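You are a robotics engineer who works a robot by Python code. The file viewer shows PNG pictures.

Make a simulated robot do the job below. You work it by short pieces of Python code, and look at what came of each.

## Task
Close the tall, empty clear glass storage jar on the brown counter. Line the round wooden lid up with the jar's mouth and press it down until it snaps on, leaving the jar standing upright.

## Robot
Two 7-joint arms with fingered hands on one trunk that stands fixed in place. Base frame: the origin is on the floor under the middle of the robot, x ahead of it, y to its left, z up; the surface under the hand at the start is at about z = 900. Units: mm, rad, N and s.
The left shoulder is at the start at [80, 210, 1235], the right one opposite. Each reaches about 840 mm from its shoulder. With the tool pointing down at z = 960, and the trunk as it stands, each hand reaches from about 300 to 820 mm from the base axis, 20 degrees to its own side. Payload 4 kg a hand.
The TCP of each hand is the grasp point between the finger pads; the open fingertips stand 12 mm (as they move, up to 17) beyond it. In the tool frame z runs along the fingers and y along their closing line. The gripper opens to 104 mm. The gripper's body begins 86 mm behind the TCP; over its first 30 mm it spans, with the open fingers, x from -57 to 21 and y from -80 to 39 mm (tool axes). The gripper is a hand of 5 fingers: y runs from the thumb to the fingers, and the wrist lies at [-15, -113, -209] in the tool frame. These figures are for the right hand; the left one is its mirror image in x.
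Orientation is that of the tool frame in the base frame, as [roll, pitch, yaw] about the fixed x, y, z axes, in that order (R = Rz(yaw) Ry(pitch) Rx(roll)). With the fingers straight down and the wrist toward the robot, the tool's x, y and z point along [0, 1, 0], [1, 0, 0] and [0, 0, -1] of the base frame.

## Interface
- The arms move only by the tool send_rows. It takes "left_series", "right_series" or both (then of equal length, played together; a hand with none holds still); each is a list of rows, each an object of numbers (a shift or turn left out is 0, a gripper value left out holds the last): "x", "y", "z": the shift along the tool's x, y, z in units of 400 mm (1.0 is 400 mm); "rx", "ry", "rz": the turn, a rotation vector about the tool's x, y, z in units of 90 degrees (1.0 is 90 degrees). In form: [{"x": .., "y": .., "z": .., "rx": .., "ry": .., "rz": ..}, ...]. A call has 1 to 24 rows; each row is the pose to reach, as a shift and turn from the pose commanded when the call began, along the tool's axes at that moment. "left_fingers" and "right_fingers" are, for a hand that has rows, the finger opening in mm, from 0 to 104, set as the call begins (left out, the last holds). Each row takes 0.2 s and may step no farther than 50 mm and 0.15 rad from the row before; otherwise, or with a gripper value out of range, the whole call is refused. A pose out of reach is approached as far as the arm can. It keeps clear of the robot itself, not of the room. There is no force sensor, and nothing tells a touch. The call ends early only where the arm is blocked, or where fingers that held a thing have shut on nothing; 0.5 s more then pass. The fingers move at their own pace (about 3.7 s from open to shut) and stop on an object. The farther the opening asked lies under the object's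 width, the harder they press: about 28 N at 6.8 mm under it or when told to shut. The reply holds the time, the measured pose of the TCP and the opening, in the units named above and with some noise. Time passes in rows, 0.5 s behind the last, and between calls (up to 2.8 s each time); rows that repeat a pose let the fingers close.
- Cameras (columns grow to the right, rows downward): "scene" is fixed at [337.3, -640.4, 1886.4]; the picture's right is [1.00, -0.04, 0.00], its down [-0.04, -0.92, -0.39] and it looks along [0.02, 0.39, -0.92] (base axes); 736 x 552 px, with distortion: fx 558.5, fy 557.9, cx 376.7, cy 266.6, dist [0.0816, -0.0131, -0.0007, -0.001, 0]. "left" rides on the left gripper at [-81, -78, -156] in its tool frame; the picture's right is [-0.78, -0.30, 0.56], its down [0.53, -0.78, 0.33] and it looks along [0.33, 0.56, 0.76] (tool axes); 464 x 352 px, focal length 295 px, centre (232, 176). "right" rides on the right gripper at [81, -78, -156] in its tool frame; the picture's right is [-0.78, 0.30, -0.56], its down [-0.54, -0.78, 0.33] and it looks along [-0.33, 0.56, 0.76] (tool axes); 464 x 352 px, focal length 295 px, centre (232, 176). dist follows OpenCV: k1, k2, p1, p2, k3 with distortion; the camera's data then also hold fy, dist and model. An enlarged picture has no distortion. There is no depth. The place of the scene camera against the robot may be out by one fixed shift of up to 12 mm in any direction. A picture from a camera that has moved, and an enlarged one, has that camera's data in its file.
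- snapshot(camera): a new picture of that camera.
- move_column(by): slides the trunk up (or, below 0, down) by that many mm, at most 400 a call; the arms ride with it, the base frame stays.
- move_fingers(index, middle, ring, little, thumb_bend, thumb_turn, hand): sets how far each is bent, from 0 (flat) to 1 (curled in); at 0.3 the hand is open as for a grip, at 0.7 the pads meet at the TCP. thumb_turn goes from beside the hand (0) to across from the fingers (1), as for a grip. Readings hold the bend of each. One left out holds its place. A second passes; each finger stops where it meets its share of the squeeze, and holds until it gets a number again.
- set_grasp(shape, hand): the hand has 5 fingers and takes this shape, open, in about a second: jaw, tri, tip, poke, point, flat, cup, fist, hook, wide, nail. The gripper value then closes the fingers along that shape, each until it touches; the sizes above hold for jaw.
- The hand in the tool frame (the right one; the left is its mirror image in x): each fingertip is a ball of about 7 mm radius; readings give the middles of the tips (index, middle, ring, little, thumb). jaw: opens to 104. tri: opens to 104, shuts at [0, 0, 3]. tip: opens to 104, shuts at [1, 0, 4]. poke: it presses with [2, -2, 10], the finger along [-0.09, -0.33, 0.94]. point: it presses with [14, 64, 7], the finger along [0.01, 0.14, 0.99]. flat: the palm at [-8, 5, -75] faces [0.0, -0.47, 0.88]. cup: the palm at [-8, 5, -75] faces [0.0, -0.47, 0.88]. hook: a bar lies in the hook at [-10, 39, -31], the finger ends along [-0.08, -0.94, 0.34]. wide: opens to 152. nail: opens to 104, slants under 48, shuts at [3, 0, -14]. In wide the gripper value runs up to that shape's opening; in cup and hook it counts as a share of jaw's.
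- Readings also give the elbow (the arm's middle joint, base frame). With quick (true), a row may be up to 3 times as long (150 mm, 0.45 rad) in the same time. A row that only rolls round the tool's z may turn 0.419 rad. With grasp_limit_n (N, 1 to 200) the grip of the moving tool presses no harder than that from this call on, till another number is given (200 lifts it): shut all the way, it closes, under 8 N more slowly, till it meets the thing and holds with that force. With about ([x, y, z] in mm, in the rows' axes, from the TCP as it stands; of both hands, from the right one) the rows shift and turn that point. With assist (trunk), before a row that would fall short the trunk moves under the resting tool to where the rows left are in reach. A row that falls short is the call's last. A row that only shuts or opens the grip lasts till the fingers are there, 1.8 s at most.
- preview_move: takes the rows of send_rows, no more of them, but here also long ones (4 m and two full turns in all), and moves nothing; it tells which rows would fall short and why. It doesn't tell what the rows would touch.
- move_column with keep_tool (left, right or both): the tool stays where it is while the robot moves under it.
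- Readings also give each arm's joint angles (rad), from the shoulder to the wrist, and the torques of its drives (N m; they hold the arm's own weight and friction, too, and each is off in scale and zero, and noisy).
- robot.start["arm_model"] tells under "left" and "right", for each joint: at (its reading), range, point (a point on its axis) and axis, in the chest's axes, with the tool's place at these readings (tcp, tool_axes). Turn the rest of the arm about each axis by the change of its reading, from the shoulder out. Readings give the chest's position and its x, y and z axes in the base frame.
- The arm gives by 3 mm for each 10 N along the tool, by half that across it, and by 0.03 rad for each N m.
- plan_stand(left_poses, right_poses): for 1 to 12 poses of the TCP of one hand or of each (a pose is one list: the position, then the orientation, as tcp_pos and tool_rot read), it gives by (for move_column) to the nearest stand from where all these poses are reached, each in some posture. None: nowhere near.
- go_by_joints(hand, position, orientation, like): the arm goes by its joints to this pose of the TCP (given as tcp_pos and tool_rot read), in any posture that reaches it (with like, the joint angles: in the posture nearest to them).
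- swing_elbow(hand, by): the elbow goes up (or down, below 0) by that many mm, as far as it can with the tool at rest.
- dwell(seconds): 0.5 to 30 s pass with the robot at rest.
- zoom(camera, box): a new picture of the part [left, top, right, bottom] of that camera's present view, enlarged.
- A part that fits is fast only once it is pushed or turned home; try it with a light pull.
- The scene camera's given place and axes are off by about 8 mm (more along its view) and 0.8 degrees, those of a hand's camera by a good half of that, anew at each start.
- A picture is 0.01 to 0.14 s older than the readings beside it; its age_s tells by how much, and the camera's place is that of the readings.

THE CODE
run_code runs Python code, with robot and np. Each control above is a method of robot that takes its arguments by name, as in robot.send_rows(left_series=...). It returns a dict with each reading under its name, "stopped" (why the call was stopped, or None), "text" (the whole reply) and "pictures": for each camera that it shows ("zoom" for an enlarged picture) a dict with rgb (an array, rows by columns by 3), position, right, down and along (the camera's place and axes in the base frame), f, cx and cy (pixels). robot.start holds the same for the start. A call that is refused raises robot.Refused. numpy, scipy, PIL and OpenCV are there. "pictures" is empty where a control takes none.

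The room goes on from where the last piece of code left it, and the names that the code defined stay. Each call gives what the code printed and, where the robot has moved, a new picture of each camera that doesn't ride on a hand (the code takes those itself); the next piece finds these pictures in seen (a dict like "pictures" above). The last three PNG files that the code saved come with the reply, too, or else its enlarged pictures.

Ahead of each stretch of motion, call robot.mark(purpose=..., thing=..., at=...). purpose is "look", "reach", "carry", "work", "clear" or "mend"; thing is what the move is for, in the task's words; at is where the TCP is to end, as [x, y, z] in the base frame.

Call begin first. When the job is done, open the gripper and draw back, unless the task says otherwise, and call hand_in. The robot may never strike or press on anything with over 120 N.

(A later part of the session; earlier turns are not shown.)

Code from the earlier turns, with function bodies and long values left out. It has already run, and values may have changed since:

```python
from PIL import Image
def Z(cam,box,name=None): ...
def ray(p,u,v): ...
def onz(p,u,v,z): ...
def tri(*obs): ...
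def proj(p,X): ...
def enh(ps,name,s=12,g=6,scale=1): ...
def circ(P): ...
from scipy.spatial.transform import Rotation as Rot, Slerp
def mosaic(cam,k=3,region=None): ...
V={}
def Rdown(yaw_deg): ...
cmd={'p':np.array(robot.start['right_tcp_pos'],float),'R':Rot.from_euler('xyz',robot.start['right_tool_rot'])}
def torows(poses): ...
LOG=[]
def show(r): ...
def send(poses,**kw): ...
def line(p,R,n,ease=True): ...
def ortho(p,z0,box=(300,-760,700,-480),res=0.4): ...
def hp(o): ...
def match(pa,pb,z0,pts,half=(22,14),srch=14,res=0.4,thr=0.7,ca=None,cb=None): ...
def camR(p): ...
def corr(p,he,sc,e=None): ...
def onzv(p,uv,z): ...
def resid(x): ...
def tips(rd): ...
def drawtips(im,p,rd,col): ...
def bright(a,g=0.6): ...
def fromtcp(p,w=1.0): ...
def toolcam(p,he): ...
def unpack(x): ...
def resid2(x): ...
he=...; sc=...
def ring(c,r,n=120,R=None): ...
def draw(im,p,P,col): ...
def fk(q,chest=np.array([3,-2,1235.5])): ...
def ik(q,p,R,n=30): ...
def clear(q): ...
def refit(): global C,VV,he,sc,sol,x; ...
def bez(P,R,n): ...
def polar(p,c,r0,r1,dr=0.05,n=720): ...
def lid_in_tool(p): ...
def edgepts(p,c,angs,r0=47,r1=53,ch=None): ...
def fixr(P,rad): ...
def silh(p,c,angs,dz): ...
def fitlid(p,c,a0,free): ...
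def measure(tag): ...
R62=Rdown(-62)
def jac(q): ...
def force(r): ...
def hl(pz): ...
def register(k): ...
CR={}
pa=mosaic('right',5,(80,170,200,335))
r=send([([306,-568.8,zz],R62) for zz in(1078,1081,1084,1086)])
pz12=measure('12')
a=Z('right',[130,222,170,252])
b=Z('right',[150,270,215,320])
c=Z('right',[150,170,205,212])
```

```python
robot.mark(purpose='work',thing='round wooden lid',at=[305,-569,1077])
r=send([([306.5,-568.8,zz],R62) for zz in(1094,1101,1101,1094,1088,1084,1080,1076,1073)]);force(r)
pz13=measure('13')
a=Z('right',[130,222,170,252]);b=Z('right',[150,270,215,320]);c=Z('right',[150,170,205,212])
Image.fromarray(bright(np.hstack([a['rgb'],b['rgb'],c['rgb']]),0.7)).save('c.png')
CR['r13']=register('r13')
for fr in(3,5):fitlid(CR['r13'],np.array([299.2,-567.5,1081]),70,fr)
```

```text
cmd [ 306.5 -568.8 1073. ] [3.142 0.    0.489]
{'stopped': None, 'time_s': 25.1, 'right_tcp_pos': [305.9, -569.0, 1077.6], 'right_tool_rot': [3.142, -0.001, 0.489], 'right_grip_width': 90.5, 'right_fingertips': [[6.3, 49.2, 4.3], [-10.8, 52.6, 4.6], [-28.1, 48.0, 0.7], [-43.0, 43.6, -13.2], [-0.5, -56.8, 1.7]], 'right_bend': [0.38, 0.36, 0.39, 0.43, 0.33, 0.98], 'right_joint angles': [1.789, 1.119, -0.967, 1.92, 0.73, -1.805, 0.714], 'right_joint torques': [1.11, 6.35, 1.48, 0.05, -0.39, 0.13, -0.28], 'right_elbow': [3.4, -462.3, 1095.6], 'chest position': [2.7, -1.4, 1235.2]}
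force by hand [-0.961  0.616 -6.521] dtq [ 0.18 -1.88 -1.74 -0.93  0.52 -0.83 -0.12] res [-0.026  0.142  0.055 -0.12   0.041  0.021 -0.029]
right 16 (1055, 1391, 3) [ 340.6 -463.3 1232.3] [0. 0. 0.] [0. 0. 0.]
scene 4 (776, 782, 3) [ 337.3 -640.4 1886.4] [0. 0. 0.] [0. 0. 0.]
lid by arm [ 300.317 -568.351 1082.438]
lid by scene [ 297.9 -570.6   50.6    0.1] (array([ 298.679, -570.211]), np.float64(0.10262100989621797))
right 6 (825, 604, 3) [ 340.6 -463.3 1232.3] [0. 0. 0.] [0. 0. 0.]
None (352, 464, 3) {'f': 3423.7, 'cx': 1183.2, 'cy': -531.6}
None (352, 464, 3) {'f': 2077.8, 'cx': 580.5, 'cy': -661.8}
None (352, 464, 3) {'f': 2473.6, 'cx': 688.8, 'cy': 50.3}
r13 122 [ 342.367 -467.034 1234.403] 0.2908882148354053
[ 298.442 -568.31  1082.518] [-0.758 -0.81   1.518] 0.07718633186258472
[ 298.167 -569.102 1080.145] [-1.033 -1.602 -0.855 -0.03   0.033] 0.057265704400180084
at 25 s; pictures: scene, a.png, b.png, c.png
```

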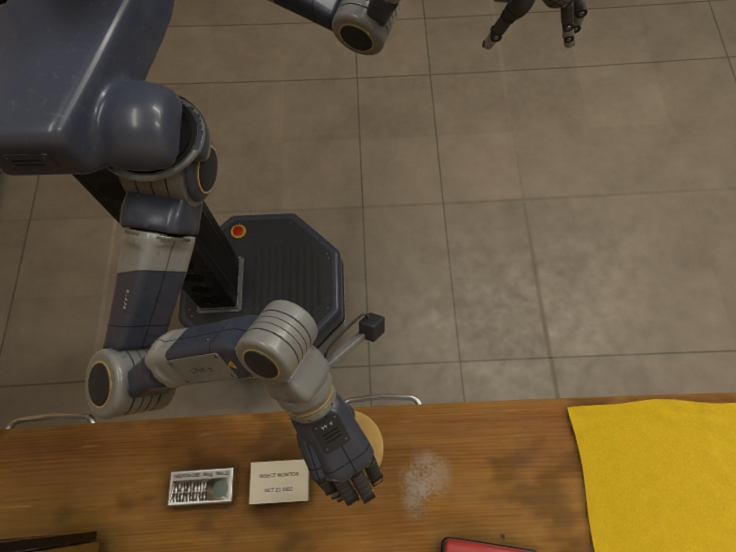

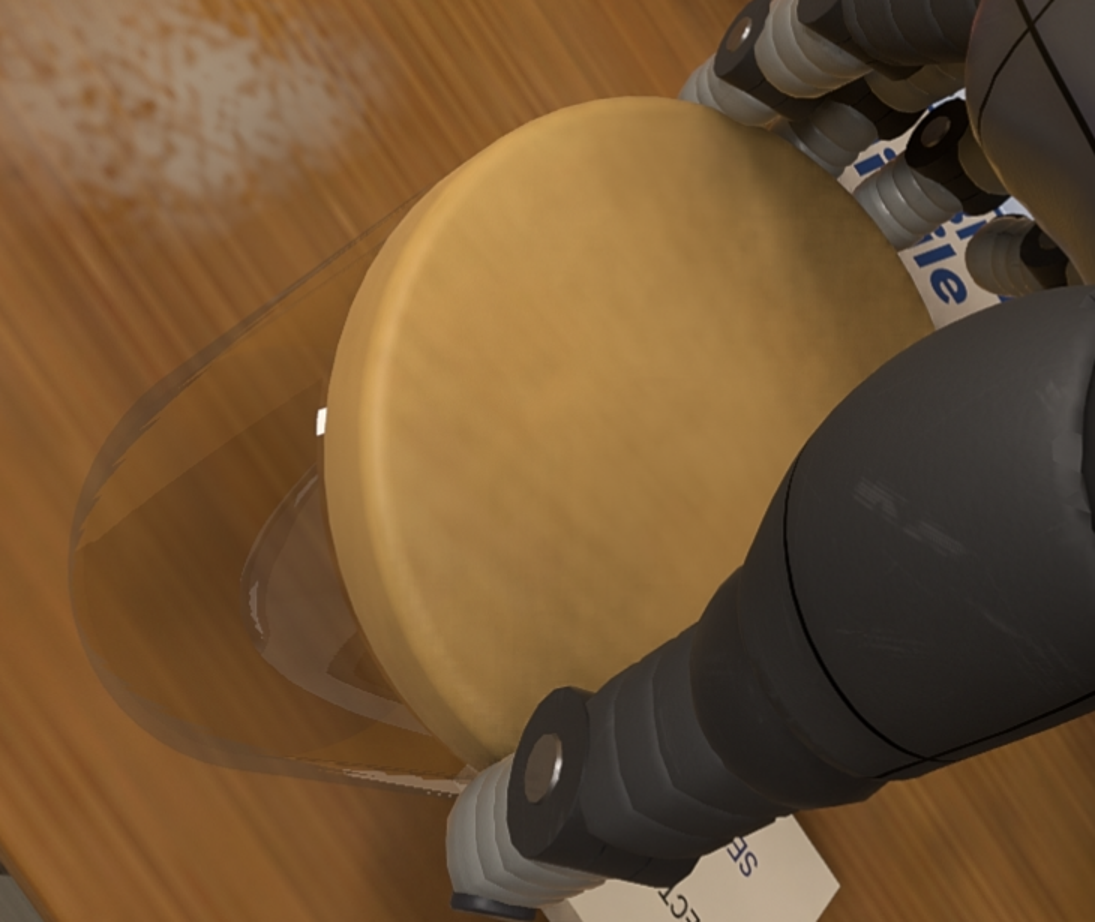

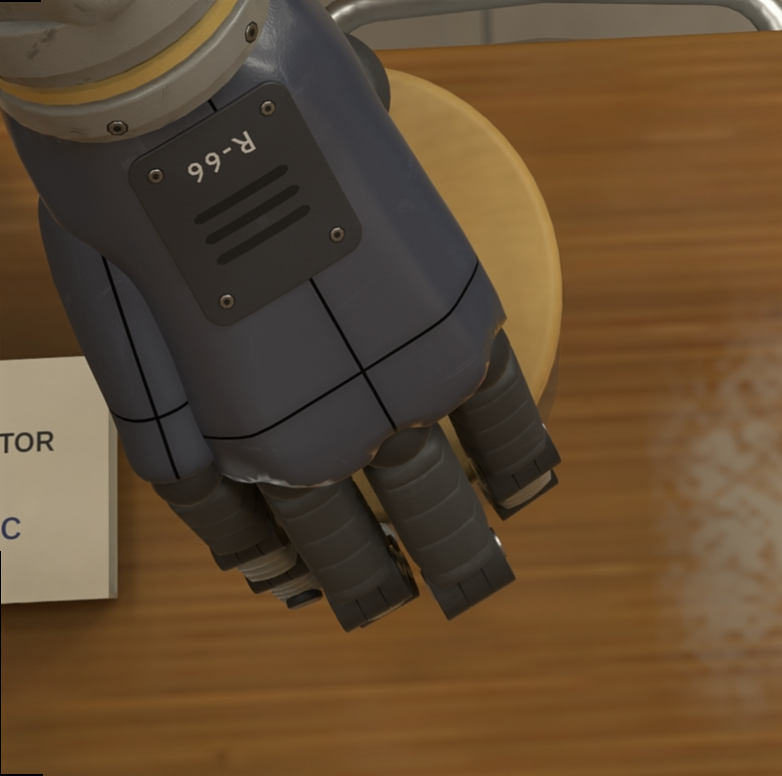

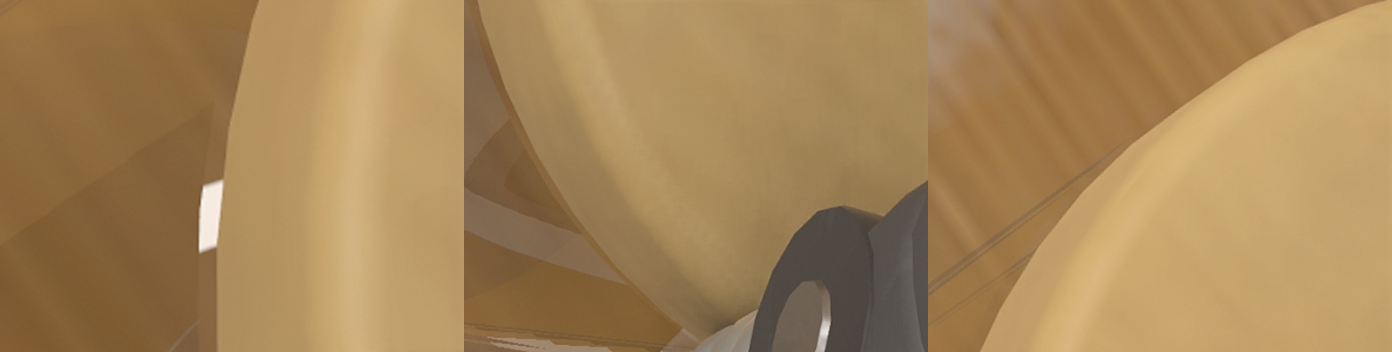

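```python
def strip(name=None):
    pc=corr(fromtcp({**robot.snapshot(camera='right')['pictures']['right'],'cam':'right','rd':r},0.5),he,sc)
    ims=[]
    for ang in(20,57,100):
        u,v=proj(pc,[298.6+50*np.cos(np.radians(ang)),-568.3+50*np.sin(np.radians(ang)),1064])[0]
        v=min(v,335);ims.append(robot.zoom(camera='right',box=[int(u-20),int(v-15),int(u+20),int(v+15)])['pictures']['zoom']['rgb'])
    o=bright(np.hstack(ims),0.7)
    if name:Image.fromarray(o).save(name)
    return o
S13=strip()
robot.mark(purpose='work',thing='round wooden lid',at=[302,-568,1092])
r=send([([306.5,-568.8,zz],R62) for zz in(1075,1075.5,1076,1080,1090)]+[([303,-567.5,1099],R62)],right_fingers=110)
r=send([([303,-567.5,1098],R62)]+[([303,-567.5,zz],R62) for zz in np.linspace(1097.5,1094,7)],right_fingers=55,grasp_limit_n=200);force(r)
pz14=measure('14');S14=strip();Image.fromarray(np.vstack([S13,S14])).save('c.png')
CR['r14']=register('r14')
for fr in(3,5):fitlid(CR['r14'],np.array([299.2,-567.5,1081]),70,fr)
print(tips(r))
```

```text
cmd [ 303.  -567.5 1099. ] [3.142 0.    0.489]
{'stopped': None, 'time_s': 26.6, 'right_tcp_pos': [302.1, -569.5, 1100.7], 'right_tool_rot': [-3.14, -0.001, 0.489], 'right_grip_width': 109.9, 'right_fingertips': [[5.8, 61.5, 0.9], [-10.7, 61.6, 3.3], [-28.2, 62.5, -2.7], [-43.4, 59.1, -20.0], [-0.6, -63.3, 0.6]], 'right_bend': [0.29, 0.29, 0.28, 0.28, 0.38, 0.97], 'right_joint angles': [1.768, 1.175, -0.906, 1.908, 0.778, -1.859, 0.71], 'right_joint torques': [0.13, 8.37, 3.27, 0.69, -0.8, 0.86, -0.21], 'right_elbow': [8.0, -474.5, 1107.8], 'chest position': [2.4, -2.4, 1235.4]}
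cmd [ 303.  -567.5 1094. ] [3.142 0.    0.489]
{'stopped': None, 'time_s': 28.5, 'right_tcp_pos': [302.6, -567.9, 1094.1], 'right_tool_rot': [-3.138, -0.001, 0.489], 'right_grip_width': 56.0, 'right_fingertips': [[5.0, 34.9, 3.6], [-10.9, 34.9, 3.8], [-28.5, 35.3, -0.1], [-43.2, 37.2, -12.6], [-0.5, -36.0, 2.7]], 'right_bend': [0.49, 0.49, 0.49, 0.49, 0.48, 1.0], 'right_joint angles': [1.772, 1.157, -0.918, 1.92, 0.766, -1.855, 0.714], 'right_joint torques': [0.9, 8.16, 3.2, 1.0, -0.86, 0.98, -0.23], 'right_elbow': [10.7, -471.3, 1106.3], 'chest position': [2.7, -2.4, 1235.4]}
force by hand [-0.099  0.141 -0.063] dtq [-0.03 -0.07 -0.02  0.02  0.05  0.02 -0.07] res [-0.034 -0.034  0.011  0.005  0.025  0.055 -0.067]
right 16 (1055, 1391, 3) [ 338.7 -461.7 1250.8] [0. 0. 0.] [0. 0. 0.]
scene 4 (776, 782, 3) [ 337.3 -640.4 1886.4] [0. 0. 0.] [0. 0. 0.]
lid by arm [ 297.025 -567.264 1098.948]
lid by scene [ 295.2 -572.9   53.2    0.9] (array([ 298.791, -572.23 ]), np.float64(1.056490077552049))
right 6 (825, 604, 3) [ 338.7 -461.7 1250.8] [0. 0. 0.] [0. 0. 0.]
r14 122 [ 339.274 -465.423 1251.393] 0.3351549871750592
[ 298.699 -569.137 1082.01 ] [-0.501 -1.637  1.01 ] 0.04510113607062749
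[ 298.515 -569.534 1080.618] [-0.685 -2.034 -0.382 -0.026  0.009] 0.03403890024043221
[[ 323.405 -596.348 1090.38 ]
 [ 309.368 -603.816 1090.164]
 [ 294.022 -612.451 1094.045]
 [ 281.948 -621.079 1106.523]
 [ 285.246 -536.344 1091.529]]
at 29 s; pictures: scene, a.png, b.png, c.png
```

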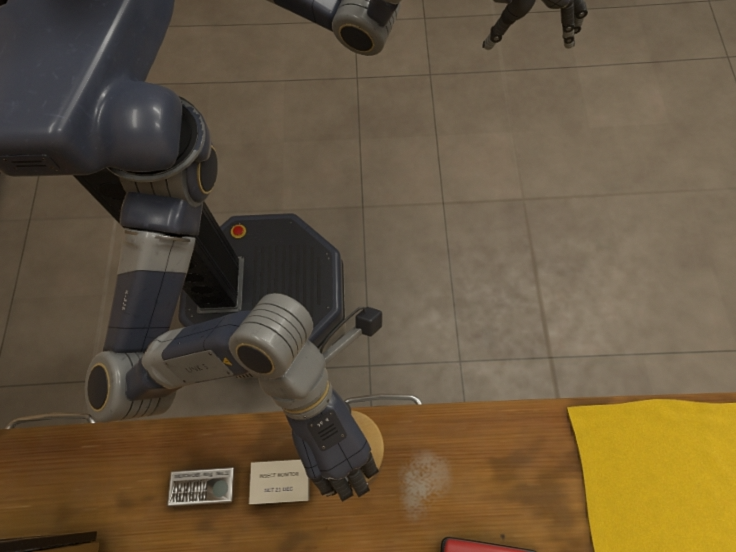

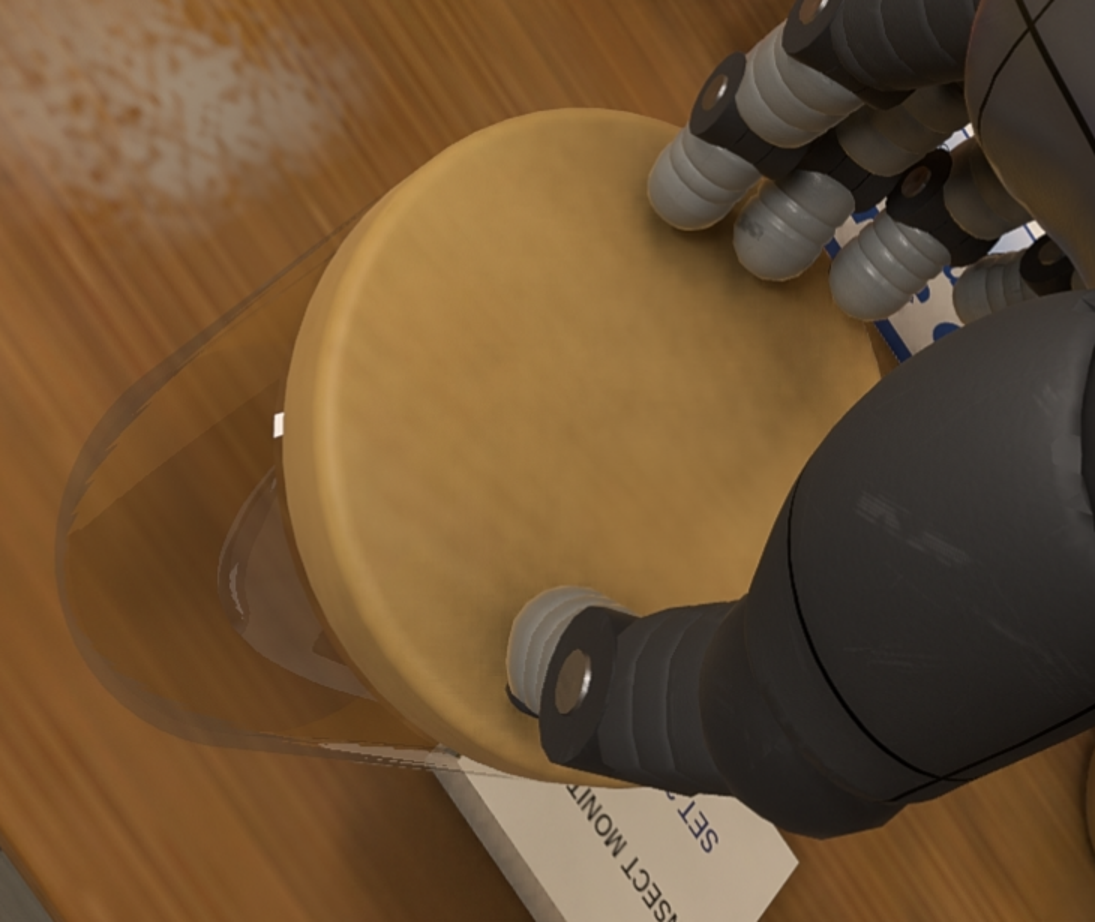

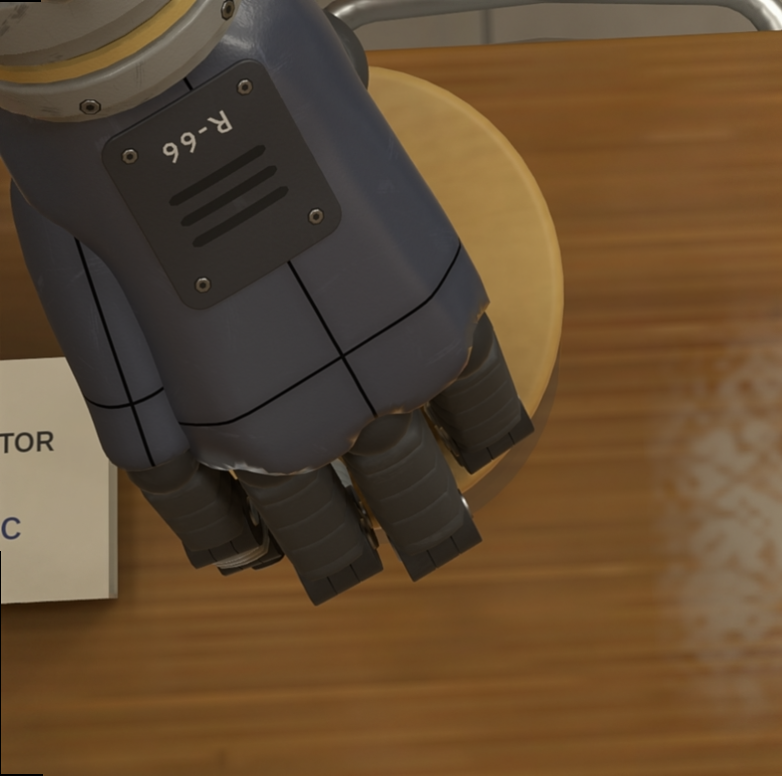

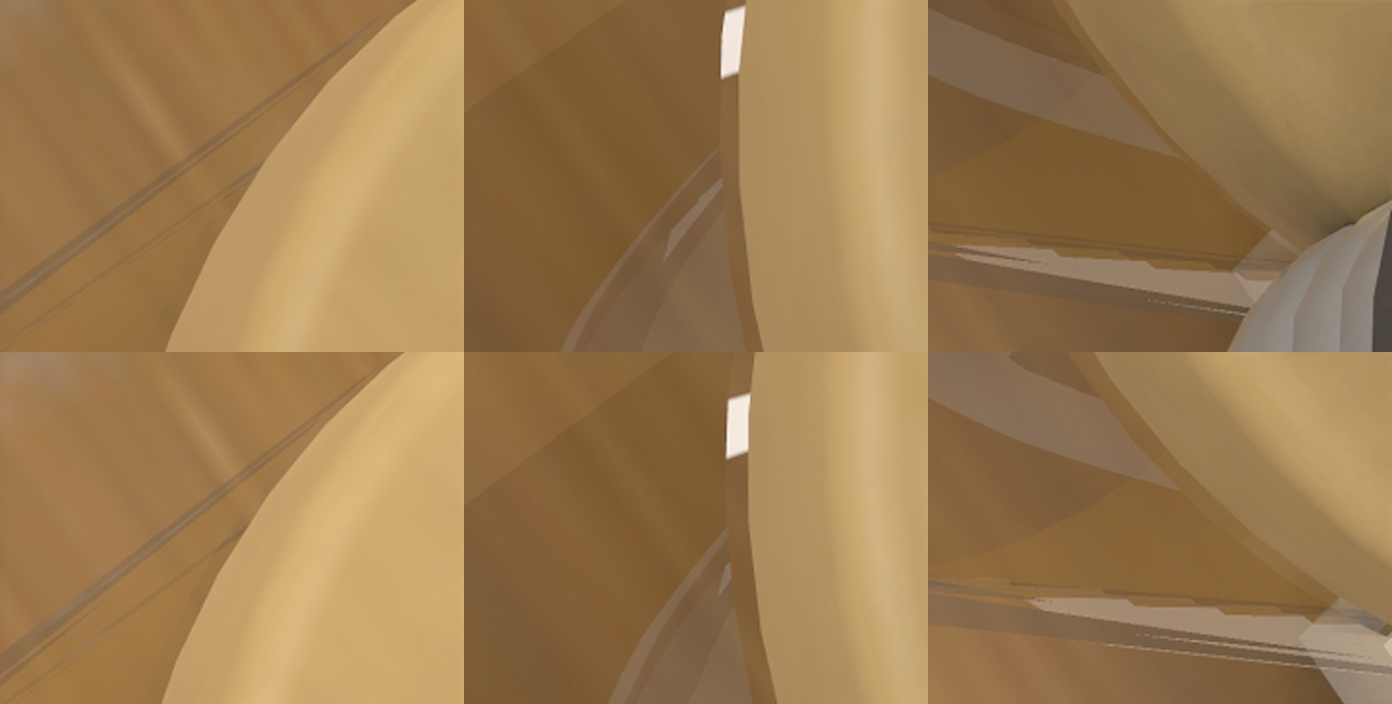

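```python
robot.mark(purpose='work',thing='round wooden lid',at=[302,-568,1088])
r=send([([302.5,-567.5,zz],R62) for zz in(1091,1087,1082,1076)]);force(r)
S15=strip();V['r15']=mosaic('right',3);V['r15']['rd']=r
CR['r15']=register('r15')
for fr in(3,5):fitlid(CR['r15'],np.array([299.2,-567.5,1081]),70,fr)
Image.fromarray(V['r15']['rgb'][440:1055,230:960]).resize((1095,922),Image.BICUBIC).save('a.png')
Image.fromarray(np.vstack([S14,S15])).save('c.png')
```

```text
cmd [ 302.5 -567.5 1076. ] [3.142 0.    0.489]
{'stopped': None, 'time_s': 29.8, 'right_tcp_pos': [302.1, -566.7, 1091.7], 'right_tool_rot': [3.133, -0.007, 0.489], 'right_grip_width': 55.3, 'right_fingertips': [[5.0, 34.9, 3.6], [-11.1, 34.3, 3.3], [-28.5, 35.3, -0.1], [-43.2, 37.2, -12.6], [1.0, -36.0, 3.3]], 'right_bend': [0.49, 0.49, 0.49, 0.49, 0.49, 1.0], 'right_joint angles': [1.791, 1.145, -0.937, 1.916, 0.759, -1.82, 0.71], 'right_joint torques': [0.69, 1.78, -3.21, -2.15, 0.63, -1.93, -0.48], 'right_elbow': [5.2, -467.6, 1098.8], 'chest position': [0.6, 1.5, 1235.4]}
force by hand [ -2.455   1.032 -23.571] dtq [-0.24 -6.45 -6.43 -3.13  1.54 -2.89 -0.32] res [-0.895  0.754 -0.059 -0.252 -0.004 -0.053 -0.015]
right 16 (1055, 1391, 3) [ 336.  -461.  1247.1] [0. 0. 0.] [0. 0. 0.]
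r15 119 [ 336.797 -464.658 1248.023] 0.35296927977569226
[ 298.794 -568.248 1081.87 ] [-0.406 -0.748  0.87 ] 0.08274899976565564
[ 298.467 -569.767 1076.968] [-0.733 -2.267 -4.032 -0.079  0.016] 0.08386430751838247
at 30 s; pictures: scene, a.png, c.png
```

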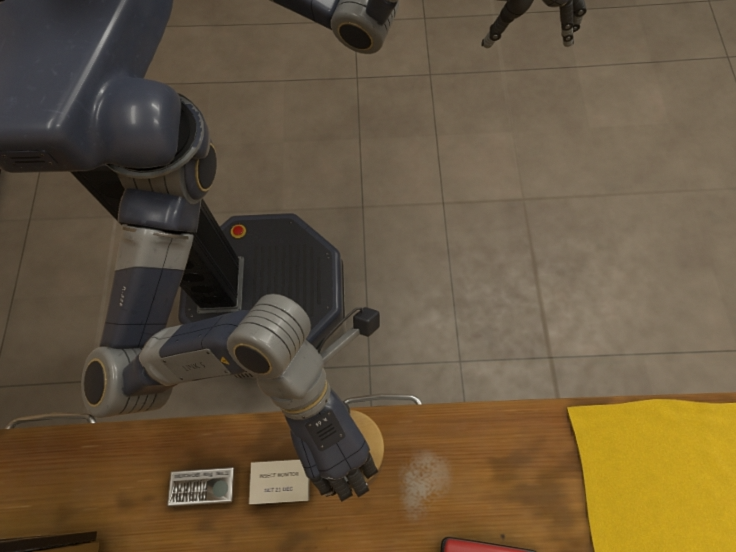

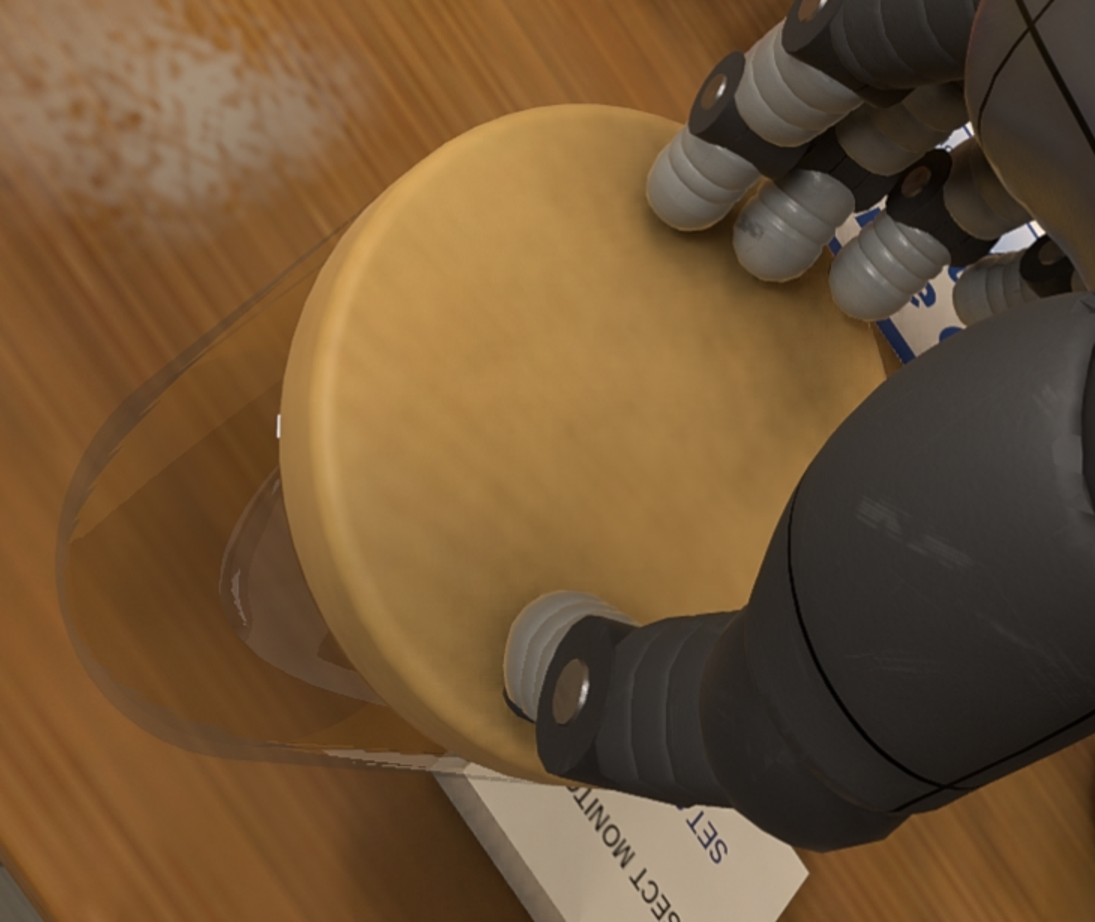

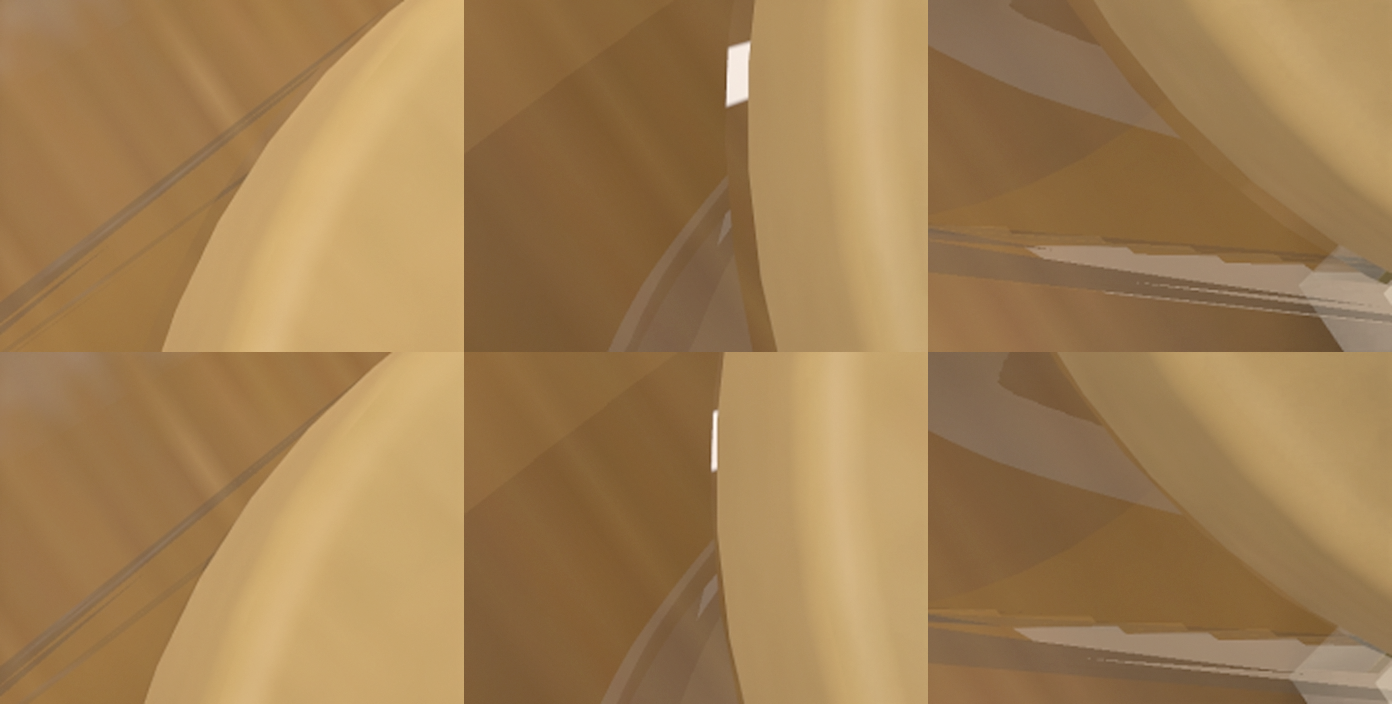

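```python
r=send([([303.2,-568,zz],R62) for zz in(1071,1066,1061,1058)]);force(r)
S16=strip();V['r16']=mosaic('right',3);V['r16']['rd']=r
CR['r16']=register('r16')
for fr in(3,):fitlid(CR['r16'],np.array([299.2,-567.5,1081]),70,fr)
Image.fromarray(V['r16']['rgb'][440:1055,230:960]).resize((1095,922),Image.BICUBIC).save('a.png')
Image.fromarray(np.vstack([S15,S16])).save('c.png')
```

```text
cmd [ 303.2 -568.  1058. ] [3.142 0.    0.489]
{'stopped': 'stopped in row 4 (right hand): the arm was blocked; the commanded pose is now the measured one', 'time_s': 31.3, 'right_tcp_pos': [305.1, -573.6, 1091.7], 'right_tool_rot': [3.138, -0.01, 0.486], 'right_grip_width': 60.4, 'right_fingertips': [[7.0, 34.5, 4.2], [-11.4, 32.3, 3.9], [-27.7, 35.1, 1.0], [-43.2, 37.2, -12.6], [-1.9, -37.5, 3.3]], 'right_bend': [0.48, 0.51, 0.49, 0.49, 0.44, 1.0], 'right_joint angles': [1.773, 1.15, -0.915, 1.904, 0.759, -1.831, 0.705], 'right_joint torques': [1.26, 5.09, 0.49, -0.55, -0.49, -0.28, -0.44], 'right_elbow': [8.9, -472.1, 1103.3], 'chest position': [3.5, -2.6, 1233.5]}
time_s: 31.3
left_tcp_pos: [592.9, -20.0, 1220.5]
left_tool_rot: [-3.138, -0.003, 1.569]
left_grip_width: 103.6
left_shape: jaw
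left_bend: [0.3, 0.3, 0.3, 0.3, 0.3, 0.97]
left_fingertips: [[-5.8, 57.3, 3.2], [11.0, 58.8, 4.5], [28.0, 59.5, -0.5], [42.8, 56.9, -18.7], [0.8, -58.6, 1.8]]
left_joint angles: [-0.408, 1.442, -0.143, 1.098, -0.143, -1.95, 0.375]
left_joint torques: [0.77, 14.94, 1.39, 3.75, -0.47, 0.51, -0.4]
left_elbow: [352.1, 96.0, 1178.4]
right_tcp_pos: [305.1, -573.6, 1091.7]
right_tool_rot: [3.138, -0.01, 0.486]
right_grip_width: 60.4
right_shape: wide
right_bend: [0.48, 0.51, 0.49, 0.49, 0.44, 1.0]
right_fingertips: [[7.0, 34.5, 4.2], [-11.4, 32.3, 3.9], [-27.7, 35.1, 1.0], [-43.2, 37.2, -12.6], [-1.9, -37.5, 3.3]]
right_joint angles: [1.773, 1.15, -0.915, 1.904, 0.759, -1.831, 0.705]
right_joint torques: [1.26, 5.09, 0.49, -0.55, -0.49, -0.28, -0.44]
right_elbow: [8.9, -472.1, 1103.3]
right joints allow a turn about the tool's z of: [1.222, -2.793]
trunk travel left (down, up): [-610.0, 230.0]
chest position: [3.5, -2.6, 1233.5]
chest axes: [[1.0, -0.0002, -0.0027], [0.0002, 1.0, 0.0023], [0.0027, -0.0023, 1.0]]
stopped in row 4 (right hand): the arm was blocked; the commanded pose is now the measured one
force by hand [ -1.575  -0.693 -10.637] dtq [ 0.33 -3.14 -2.73 -1.53  0.42 -1.24 -0.28] res [-0.392  0.003 -0.025  0.042  0.009  0.074 -0.116]
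right 16 (1055, 1391, 3) [ 339.4 -468.2 1248. ] [0. 0. 0.] [0. 0. 0.]
r16 122 [ 340.689 -472.245 1249.65 ] 0.4790577165040588
[ 298.834 -568.827 1081.144] [-0.366 -1.327  0.144] 0.030483537215879153
at 31 s; pictures: scene, a.png, c.png
```

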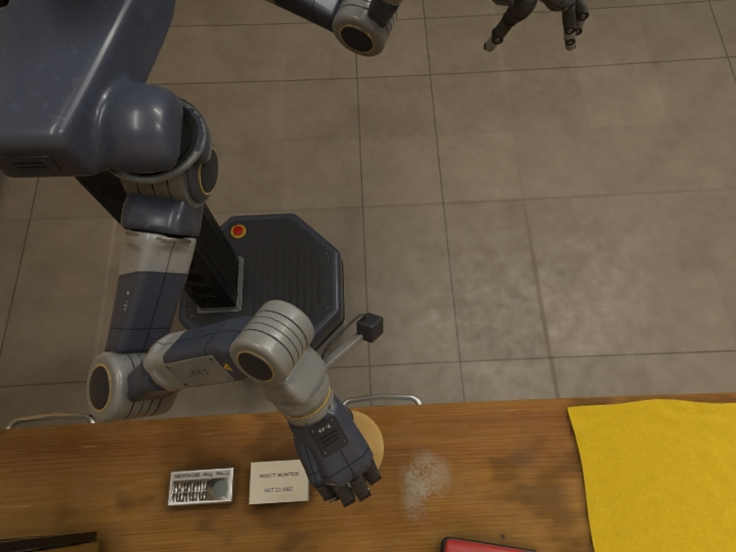

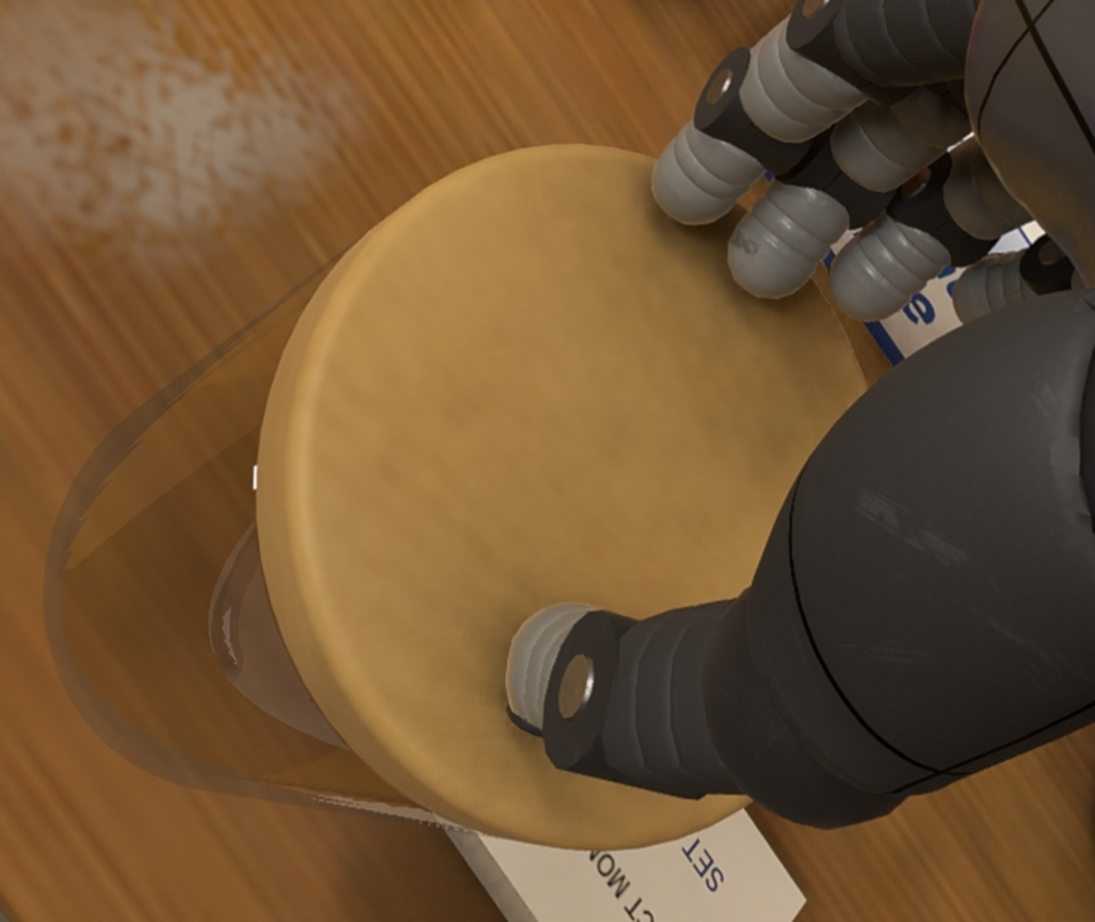

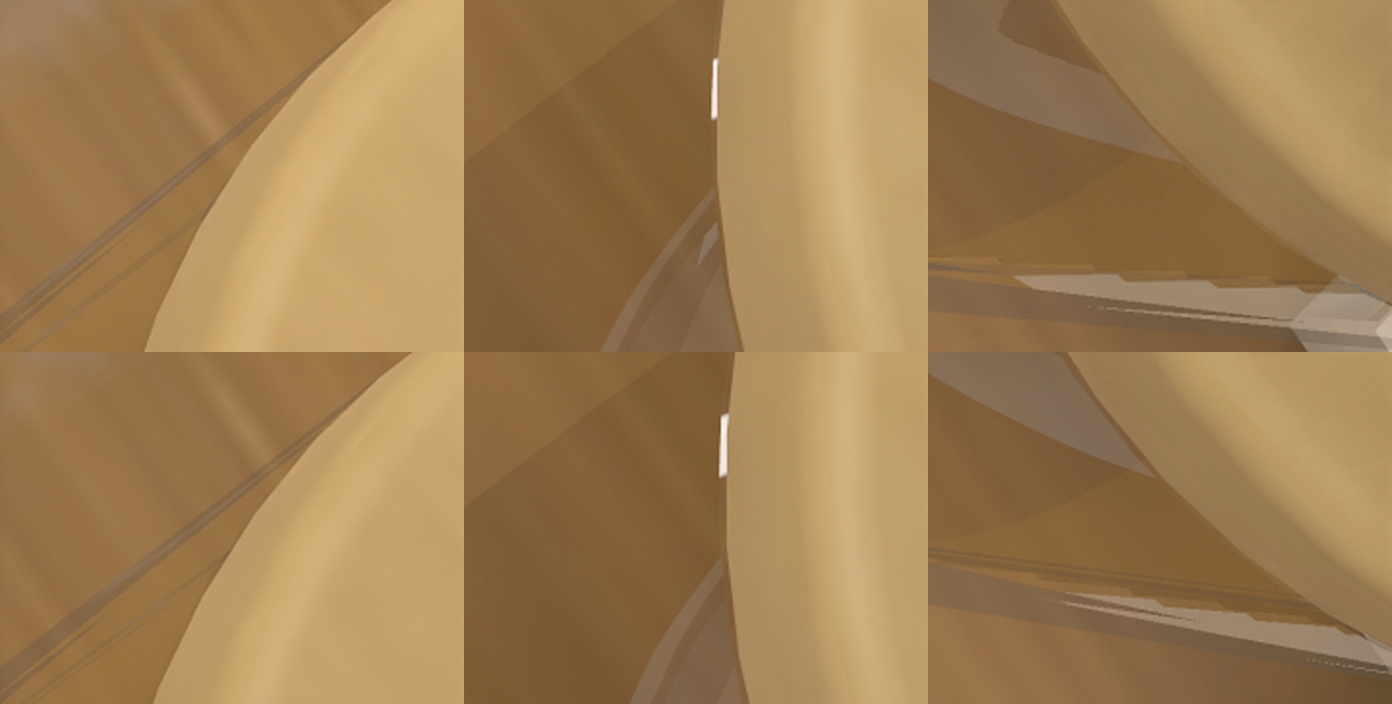

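```python
def sync(r):cmd['p']=np.array(r['right_tcp_pos'],float);cmd['R']=Rot.from_euler('xyz',r['right_tool_rot'])
sync(r)
robot.mark(purpose='reach',thing='round wooden lid',at=[305,-569,1077])
r=send([([305.1,-573.6,1097],cmd['R']),([305.2,-573,1101],R62)]+[([305.3,yy,1102],R62) for yy in np.linspace(-572.3,-569,6)],right_fingers=114);force(r)
S17=strip();V['r17']=mosaic('right',3);V['r17']['rd']=r
CR['r17']=register('r17');fitlid(CR['r17'],np.array([299.2,-567.5,1081]),70,3)
Image.fromarray(V['r17']['rgb'][440:1055,230:960]).resize((1095,922),Image.BICUBIC).save('a.png')
Image.fromarray(np.vstack([S16,S17])).save('c.png')
```

```text
cmd [ 305.3 -569.  1102. ] [3.142 0.    0.489]
{'stopped': None, 'time_s': 33.3, 'right_tcp_pos': [304.4, -566.1, 1096.4], 'right_tool_rot': [3.137, -0.002, 0.489], 'right_grip_width': 112.2, 'right_fingertips': [[5.8, 63.0, -0.5], [-11.6, 63.6, 0.4], [-27.5, 64.5, -1.8], [-41.9, 57.4, -19.7], [0.4, -64.7, -1.6]], 'right_bend': [0.28, 0.27, 0.27, 0.3, 0.38, 0.97], 'right_joint angles': [1.761, 1.159, -0.908, 1.922, 0.761, -1.861, 0.719], 'right_joint torques': [0.5, 8.6, 3.28, 0.91, -0.82, 0.84, -0.14], 'right_elbow': [12.8, -473.1, 1103.2], 'chest position': [2.5, -2.7, 1234.6]}
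force by hand [-0.286  0.618  0.301] dtq [-0.43  0.37  0.06 -0.07  0.09 -0.12  0.02] res [-0.394  0.353  0.045 -0.213  0.008 -0.052  0.024]
right 16 (1055, 1391, 3) [ 340.2 -459.6 1252.4] [0. 0. 0.] [0. 0. 0.]
r17 123 [ 340.465 -464.183 1253.789] 0.43801571778246284
[ 298.613 -568.397 1081.703] [-0.587 -0.897  0.703] 0.066087055388941
at 33 s; pictures: scene, a.png, c.png
```

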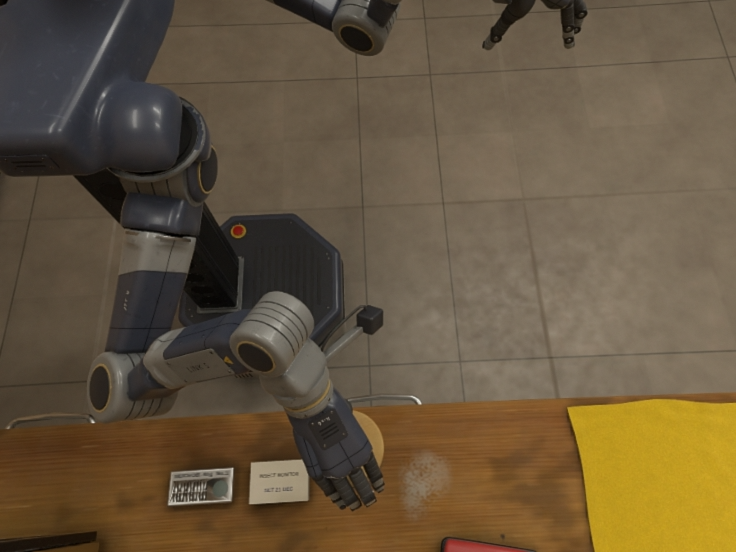

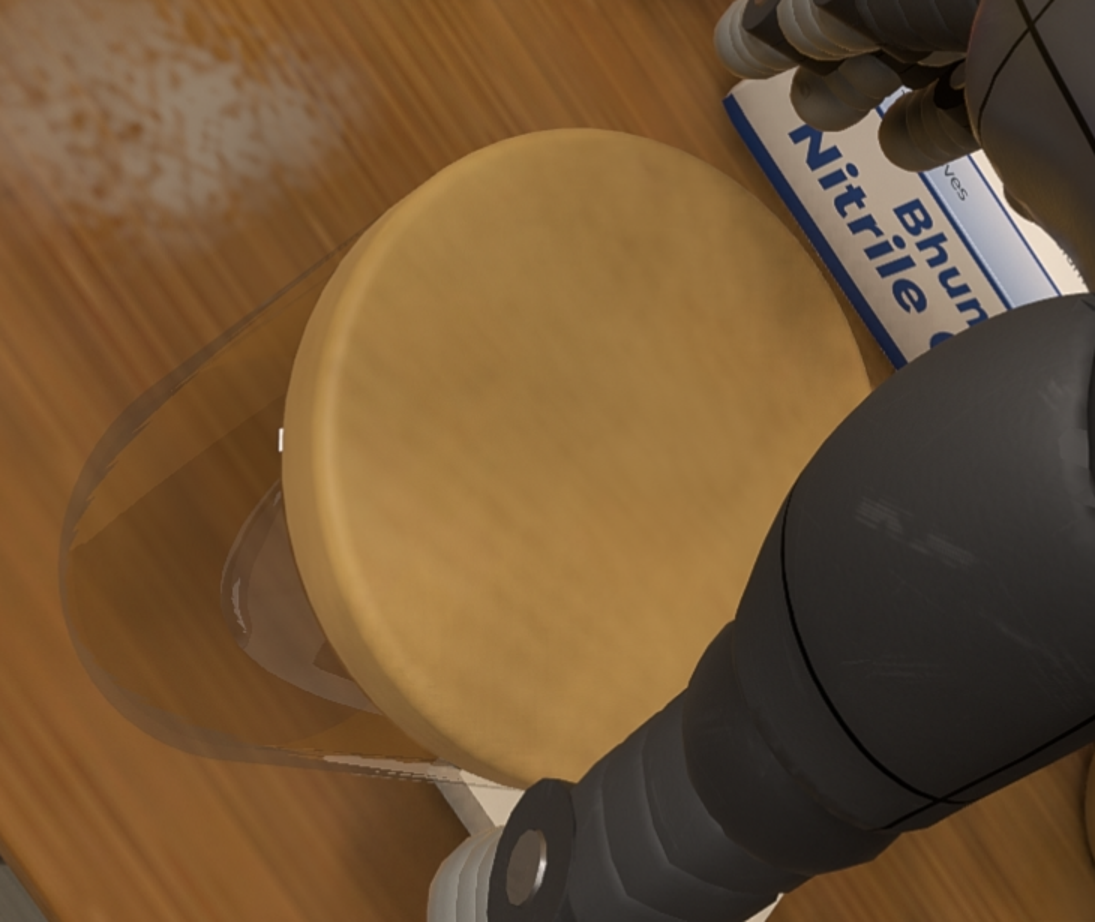

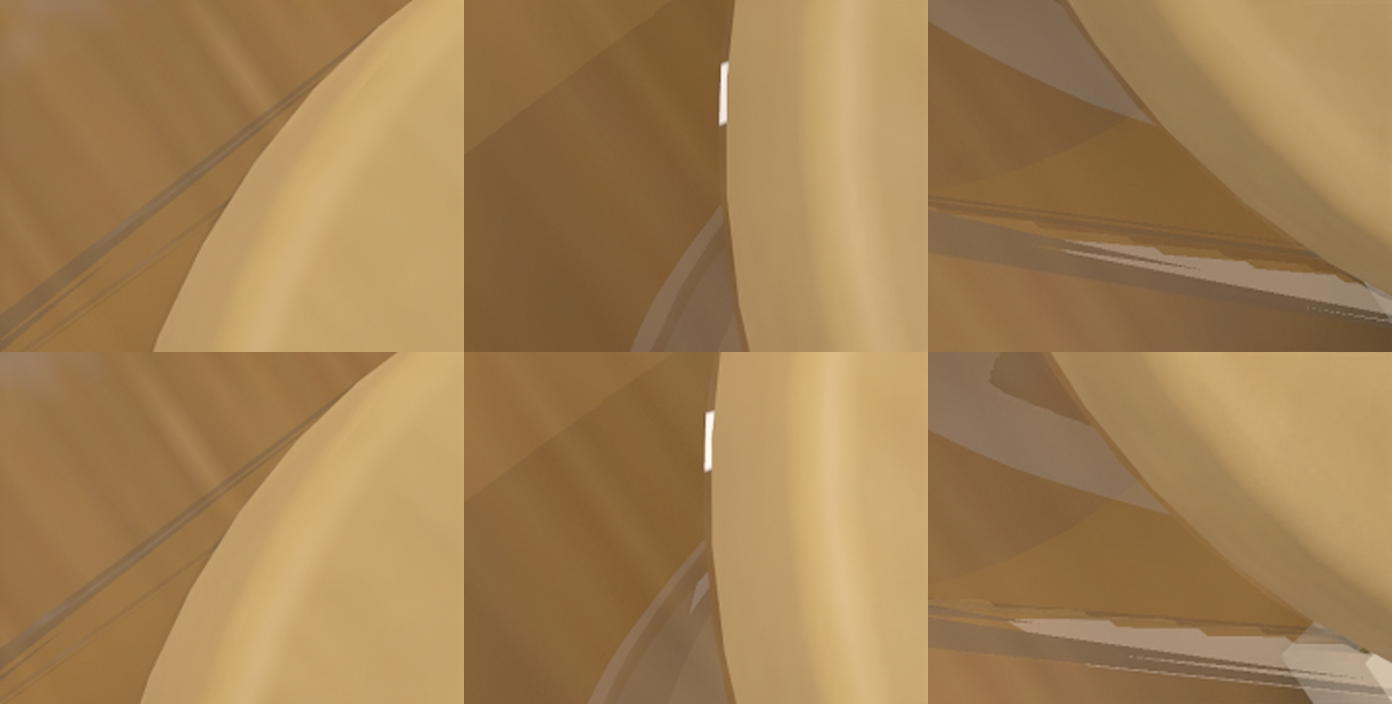

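```python
cmd['p']=np.array([305.3,-566.1,1095.9]);cmd['R']=Rot.from_euler('xyz',[3.136,-0.002,0.489])
r=send(line([306,-568.8,1075.5],R62,3));force(r)
r=send([(cmd['p'],R62)],right_fingers=85,grasp_limit_n=15);force(r)
def chk(k):
    V[k]=mosaic('right',3);V[k]['rd']=r
    CR[k]=register(k);fitlid(CR[k],np.array([298.8,-568,r['right_tcp_pos'][2]+4.5]),70,3);return strip()
S18=chk('r18')
robot.mark(purpose='work',thing='round wooden lid',at=[305,-569,1080])
r=send([([306,-568.8,zz],R62) for zz in(1076.5,1077.5,1078.5)]);force(r)
S19=chk('r19')
Image.fromarray(np.vstack([S17,S18,S19])).save('c.png')
```

```text
cmd [ 306.  -568.8 1075.5] [3.142 0.    0.489]
{'stopped': None, 'time_s': 34.4, 'right_tcp_pos': [306.2, -568.6, 1077.1], 'right_tool_rot': [3.141, 0.0, 0.489], 'right_grip_width': 112.2, 'right_fingertips': [[5.8, 63.0, -0.5], [-11.6, 63.6, 0.4], [-27.5, 64.5, -1.8], [-41.9, 57.4, -19.7], [0.4, -64.7, -1.6]], 'right_bend': [0.28, 0.27, 0.27, 0.3, 0.38, 0.97], 'right_joint angles': [1.789, 1.115, -0.965, 1.923, 0.726, -1.808, 0.714], 'right_joint torques': [1.04, 7.87, 3.04, 1.34, -0.92, 0.91, -0.15], 'right_elbow': [7.3, -465.4, 1092.1], 'chest position': [2.5, -2.6, 1235.0]}
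force by hand [-0.163  0.37   0.04 ] dtq [ 0.11 -0.36 -0.18  0.36 -0.01 -0.05  0.01] res [ 0.134 -0.321 -0.146  0.29  -0.07   0.003  0.013]
cmd [ 306.  -568.8 1075.5] [3.142 0.    0.489]
{'stopped': None, 'time_s': 35.7, 'right_tcp_pos': [305.0, -567.8, 1078.1], 'right_tool_rot': [-3.14, 0.0, 0.486], 'right_grip_width': 88.3, 'right_fingertips': [[6.4, 47.6, 3.9], [-10.8, 49.5, 4.2], [-28.3, 48.2, 0.5], [-41.7, 45.5, -14.0], [0.7, -57.9, 2.0]], 'right_bend': [0.38, 0.37, 0.39, 0.43, 0.34, 0.97], 'right_joint angles': [1.787, 1.119, -0.962, 1.922, 0.731, -1.812, 0.714], 'right_joint torques': [0.25, 8.37, 3.15, 0.61, -0.73, 0.75, -0.21], 'right_elbow': [8.2, -468.3, 1093.8], 'chest position': [2.4, -2.5, 1235.1]}
force by hand [-0.396  0.564 -0.709] dtq [-0.68  0.14 -0.07 -0.37  0.18 -0.21 -0.05] res [-0.696  0.426  0.182 -0.364  0.05  -0.026 -0.032]
right 16 (1055, 1391, 3) [ 341.1 -463.6 1232.7] [0. 0. 0.] [0. 0. 0.]
r18 123 [ 342.142 -467.245 1234.873] 0.3341842964425723
[ 298.002 -566.845 1082.726] [-0.798  1.155  0.126] 0.0922085022373409
cmd [ 306.  -568.8 1078.5] [3.142 0.    0.489]
{'stopped': None, 'time_s': 36.9, 'right_tcp_pos': [305.0, -570.1, 1080.3], 'right_tool_rot': [3.14, 0.0, 0.49], 'right_grip_width': 94.5, 'right_fingertips': [[5.3, 48.8, 3.3], [-11.3, 51.6, 3.7], [-27.8, 48.1, 0.1], [-41.6, 43.8, -12.8], [0.3, -58.0, 1.7]], 'right_bend': [0.38, 0.37, 0.39, 0.43, 0.34, 0.98], 'right_joint angles': [1.785, 1.124, -0.956, 1.922, 0.733, -1.813, 0.714], 'right_joint torques': [1.08, 7.71, 2.91, 1.47, -0.86, 0.73, -0.24], 'right_elbow': [8.2, -464.6, 1095.0], 'chest position': [2.6, -2.8, 1235.0]}
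force by hand [-1.021  0.982 -0.069] dtq [ 0.15 -0.52 -0.31  0.49  0.05 -0.23 -0.08] res [ 0.005 -0.386 -0.188  0.372 -0.073  0.048 -0.048]
right 16 (1055, 1391, 3) [ 341.  -463.  1235.4] [0. 0. 0.] [0. 0. 0.]
r19 122 [ 342.153 -467.57  1237.361] 0.4279405282592563
[ 298.393 -567.515 1085.689] [-0.407  0.485  0.889] 0.09976031048350364
at 37 s; pictures: scene, c.png
```

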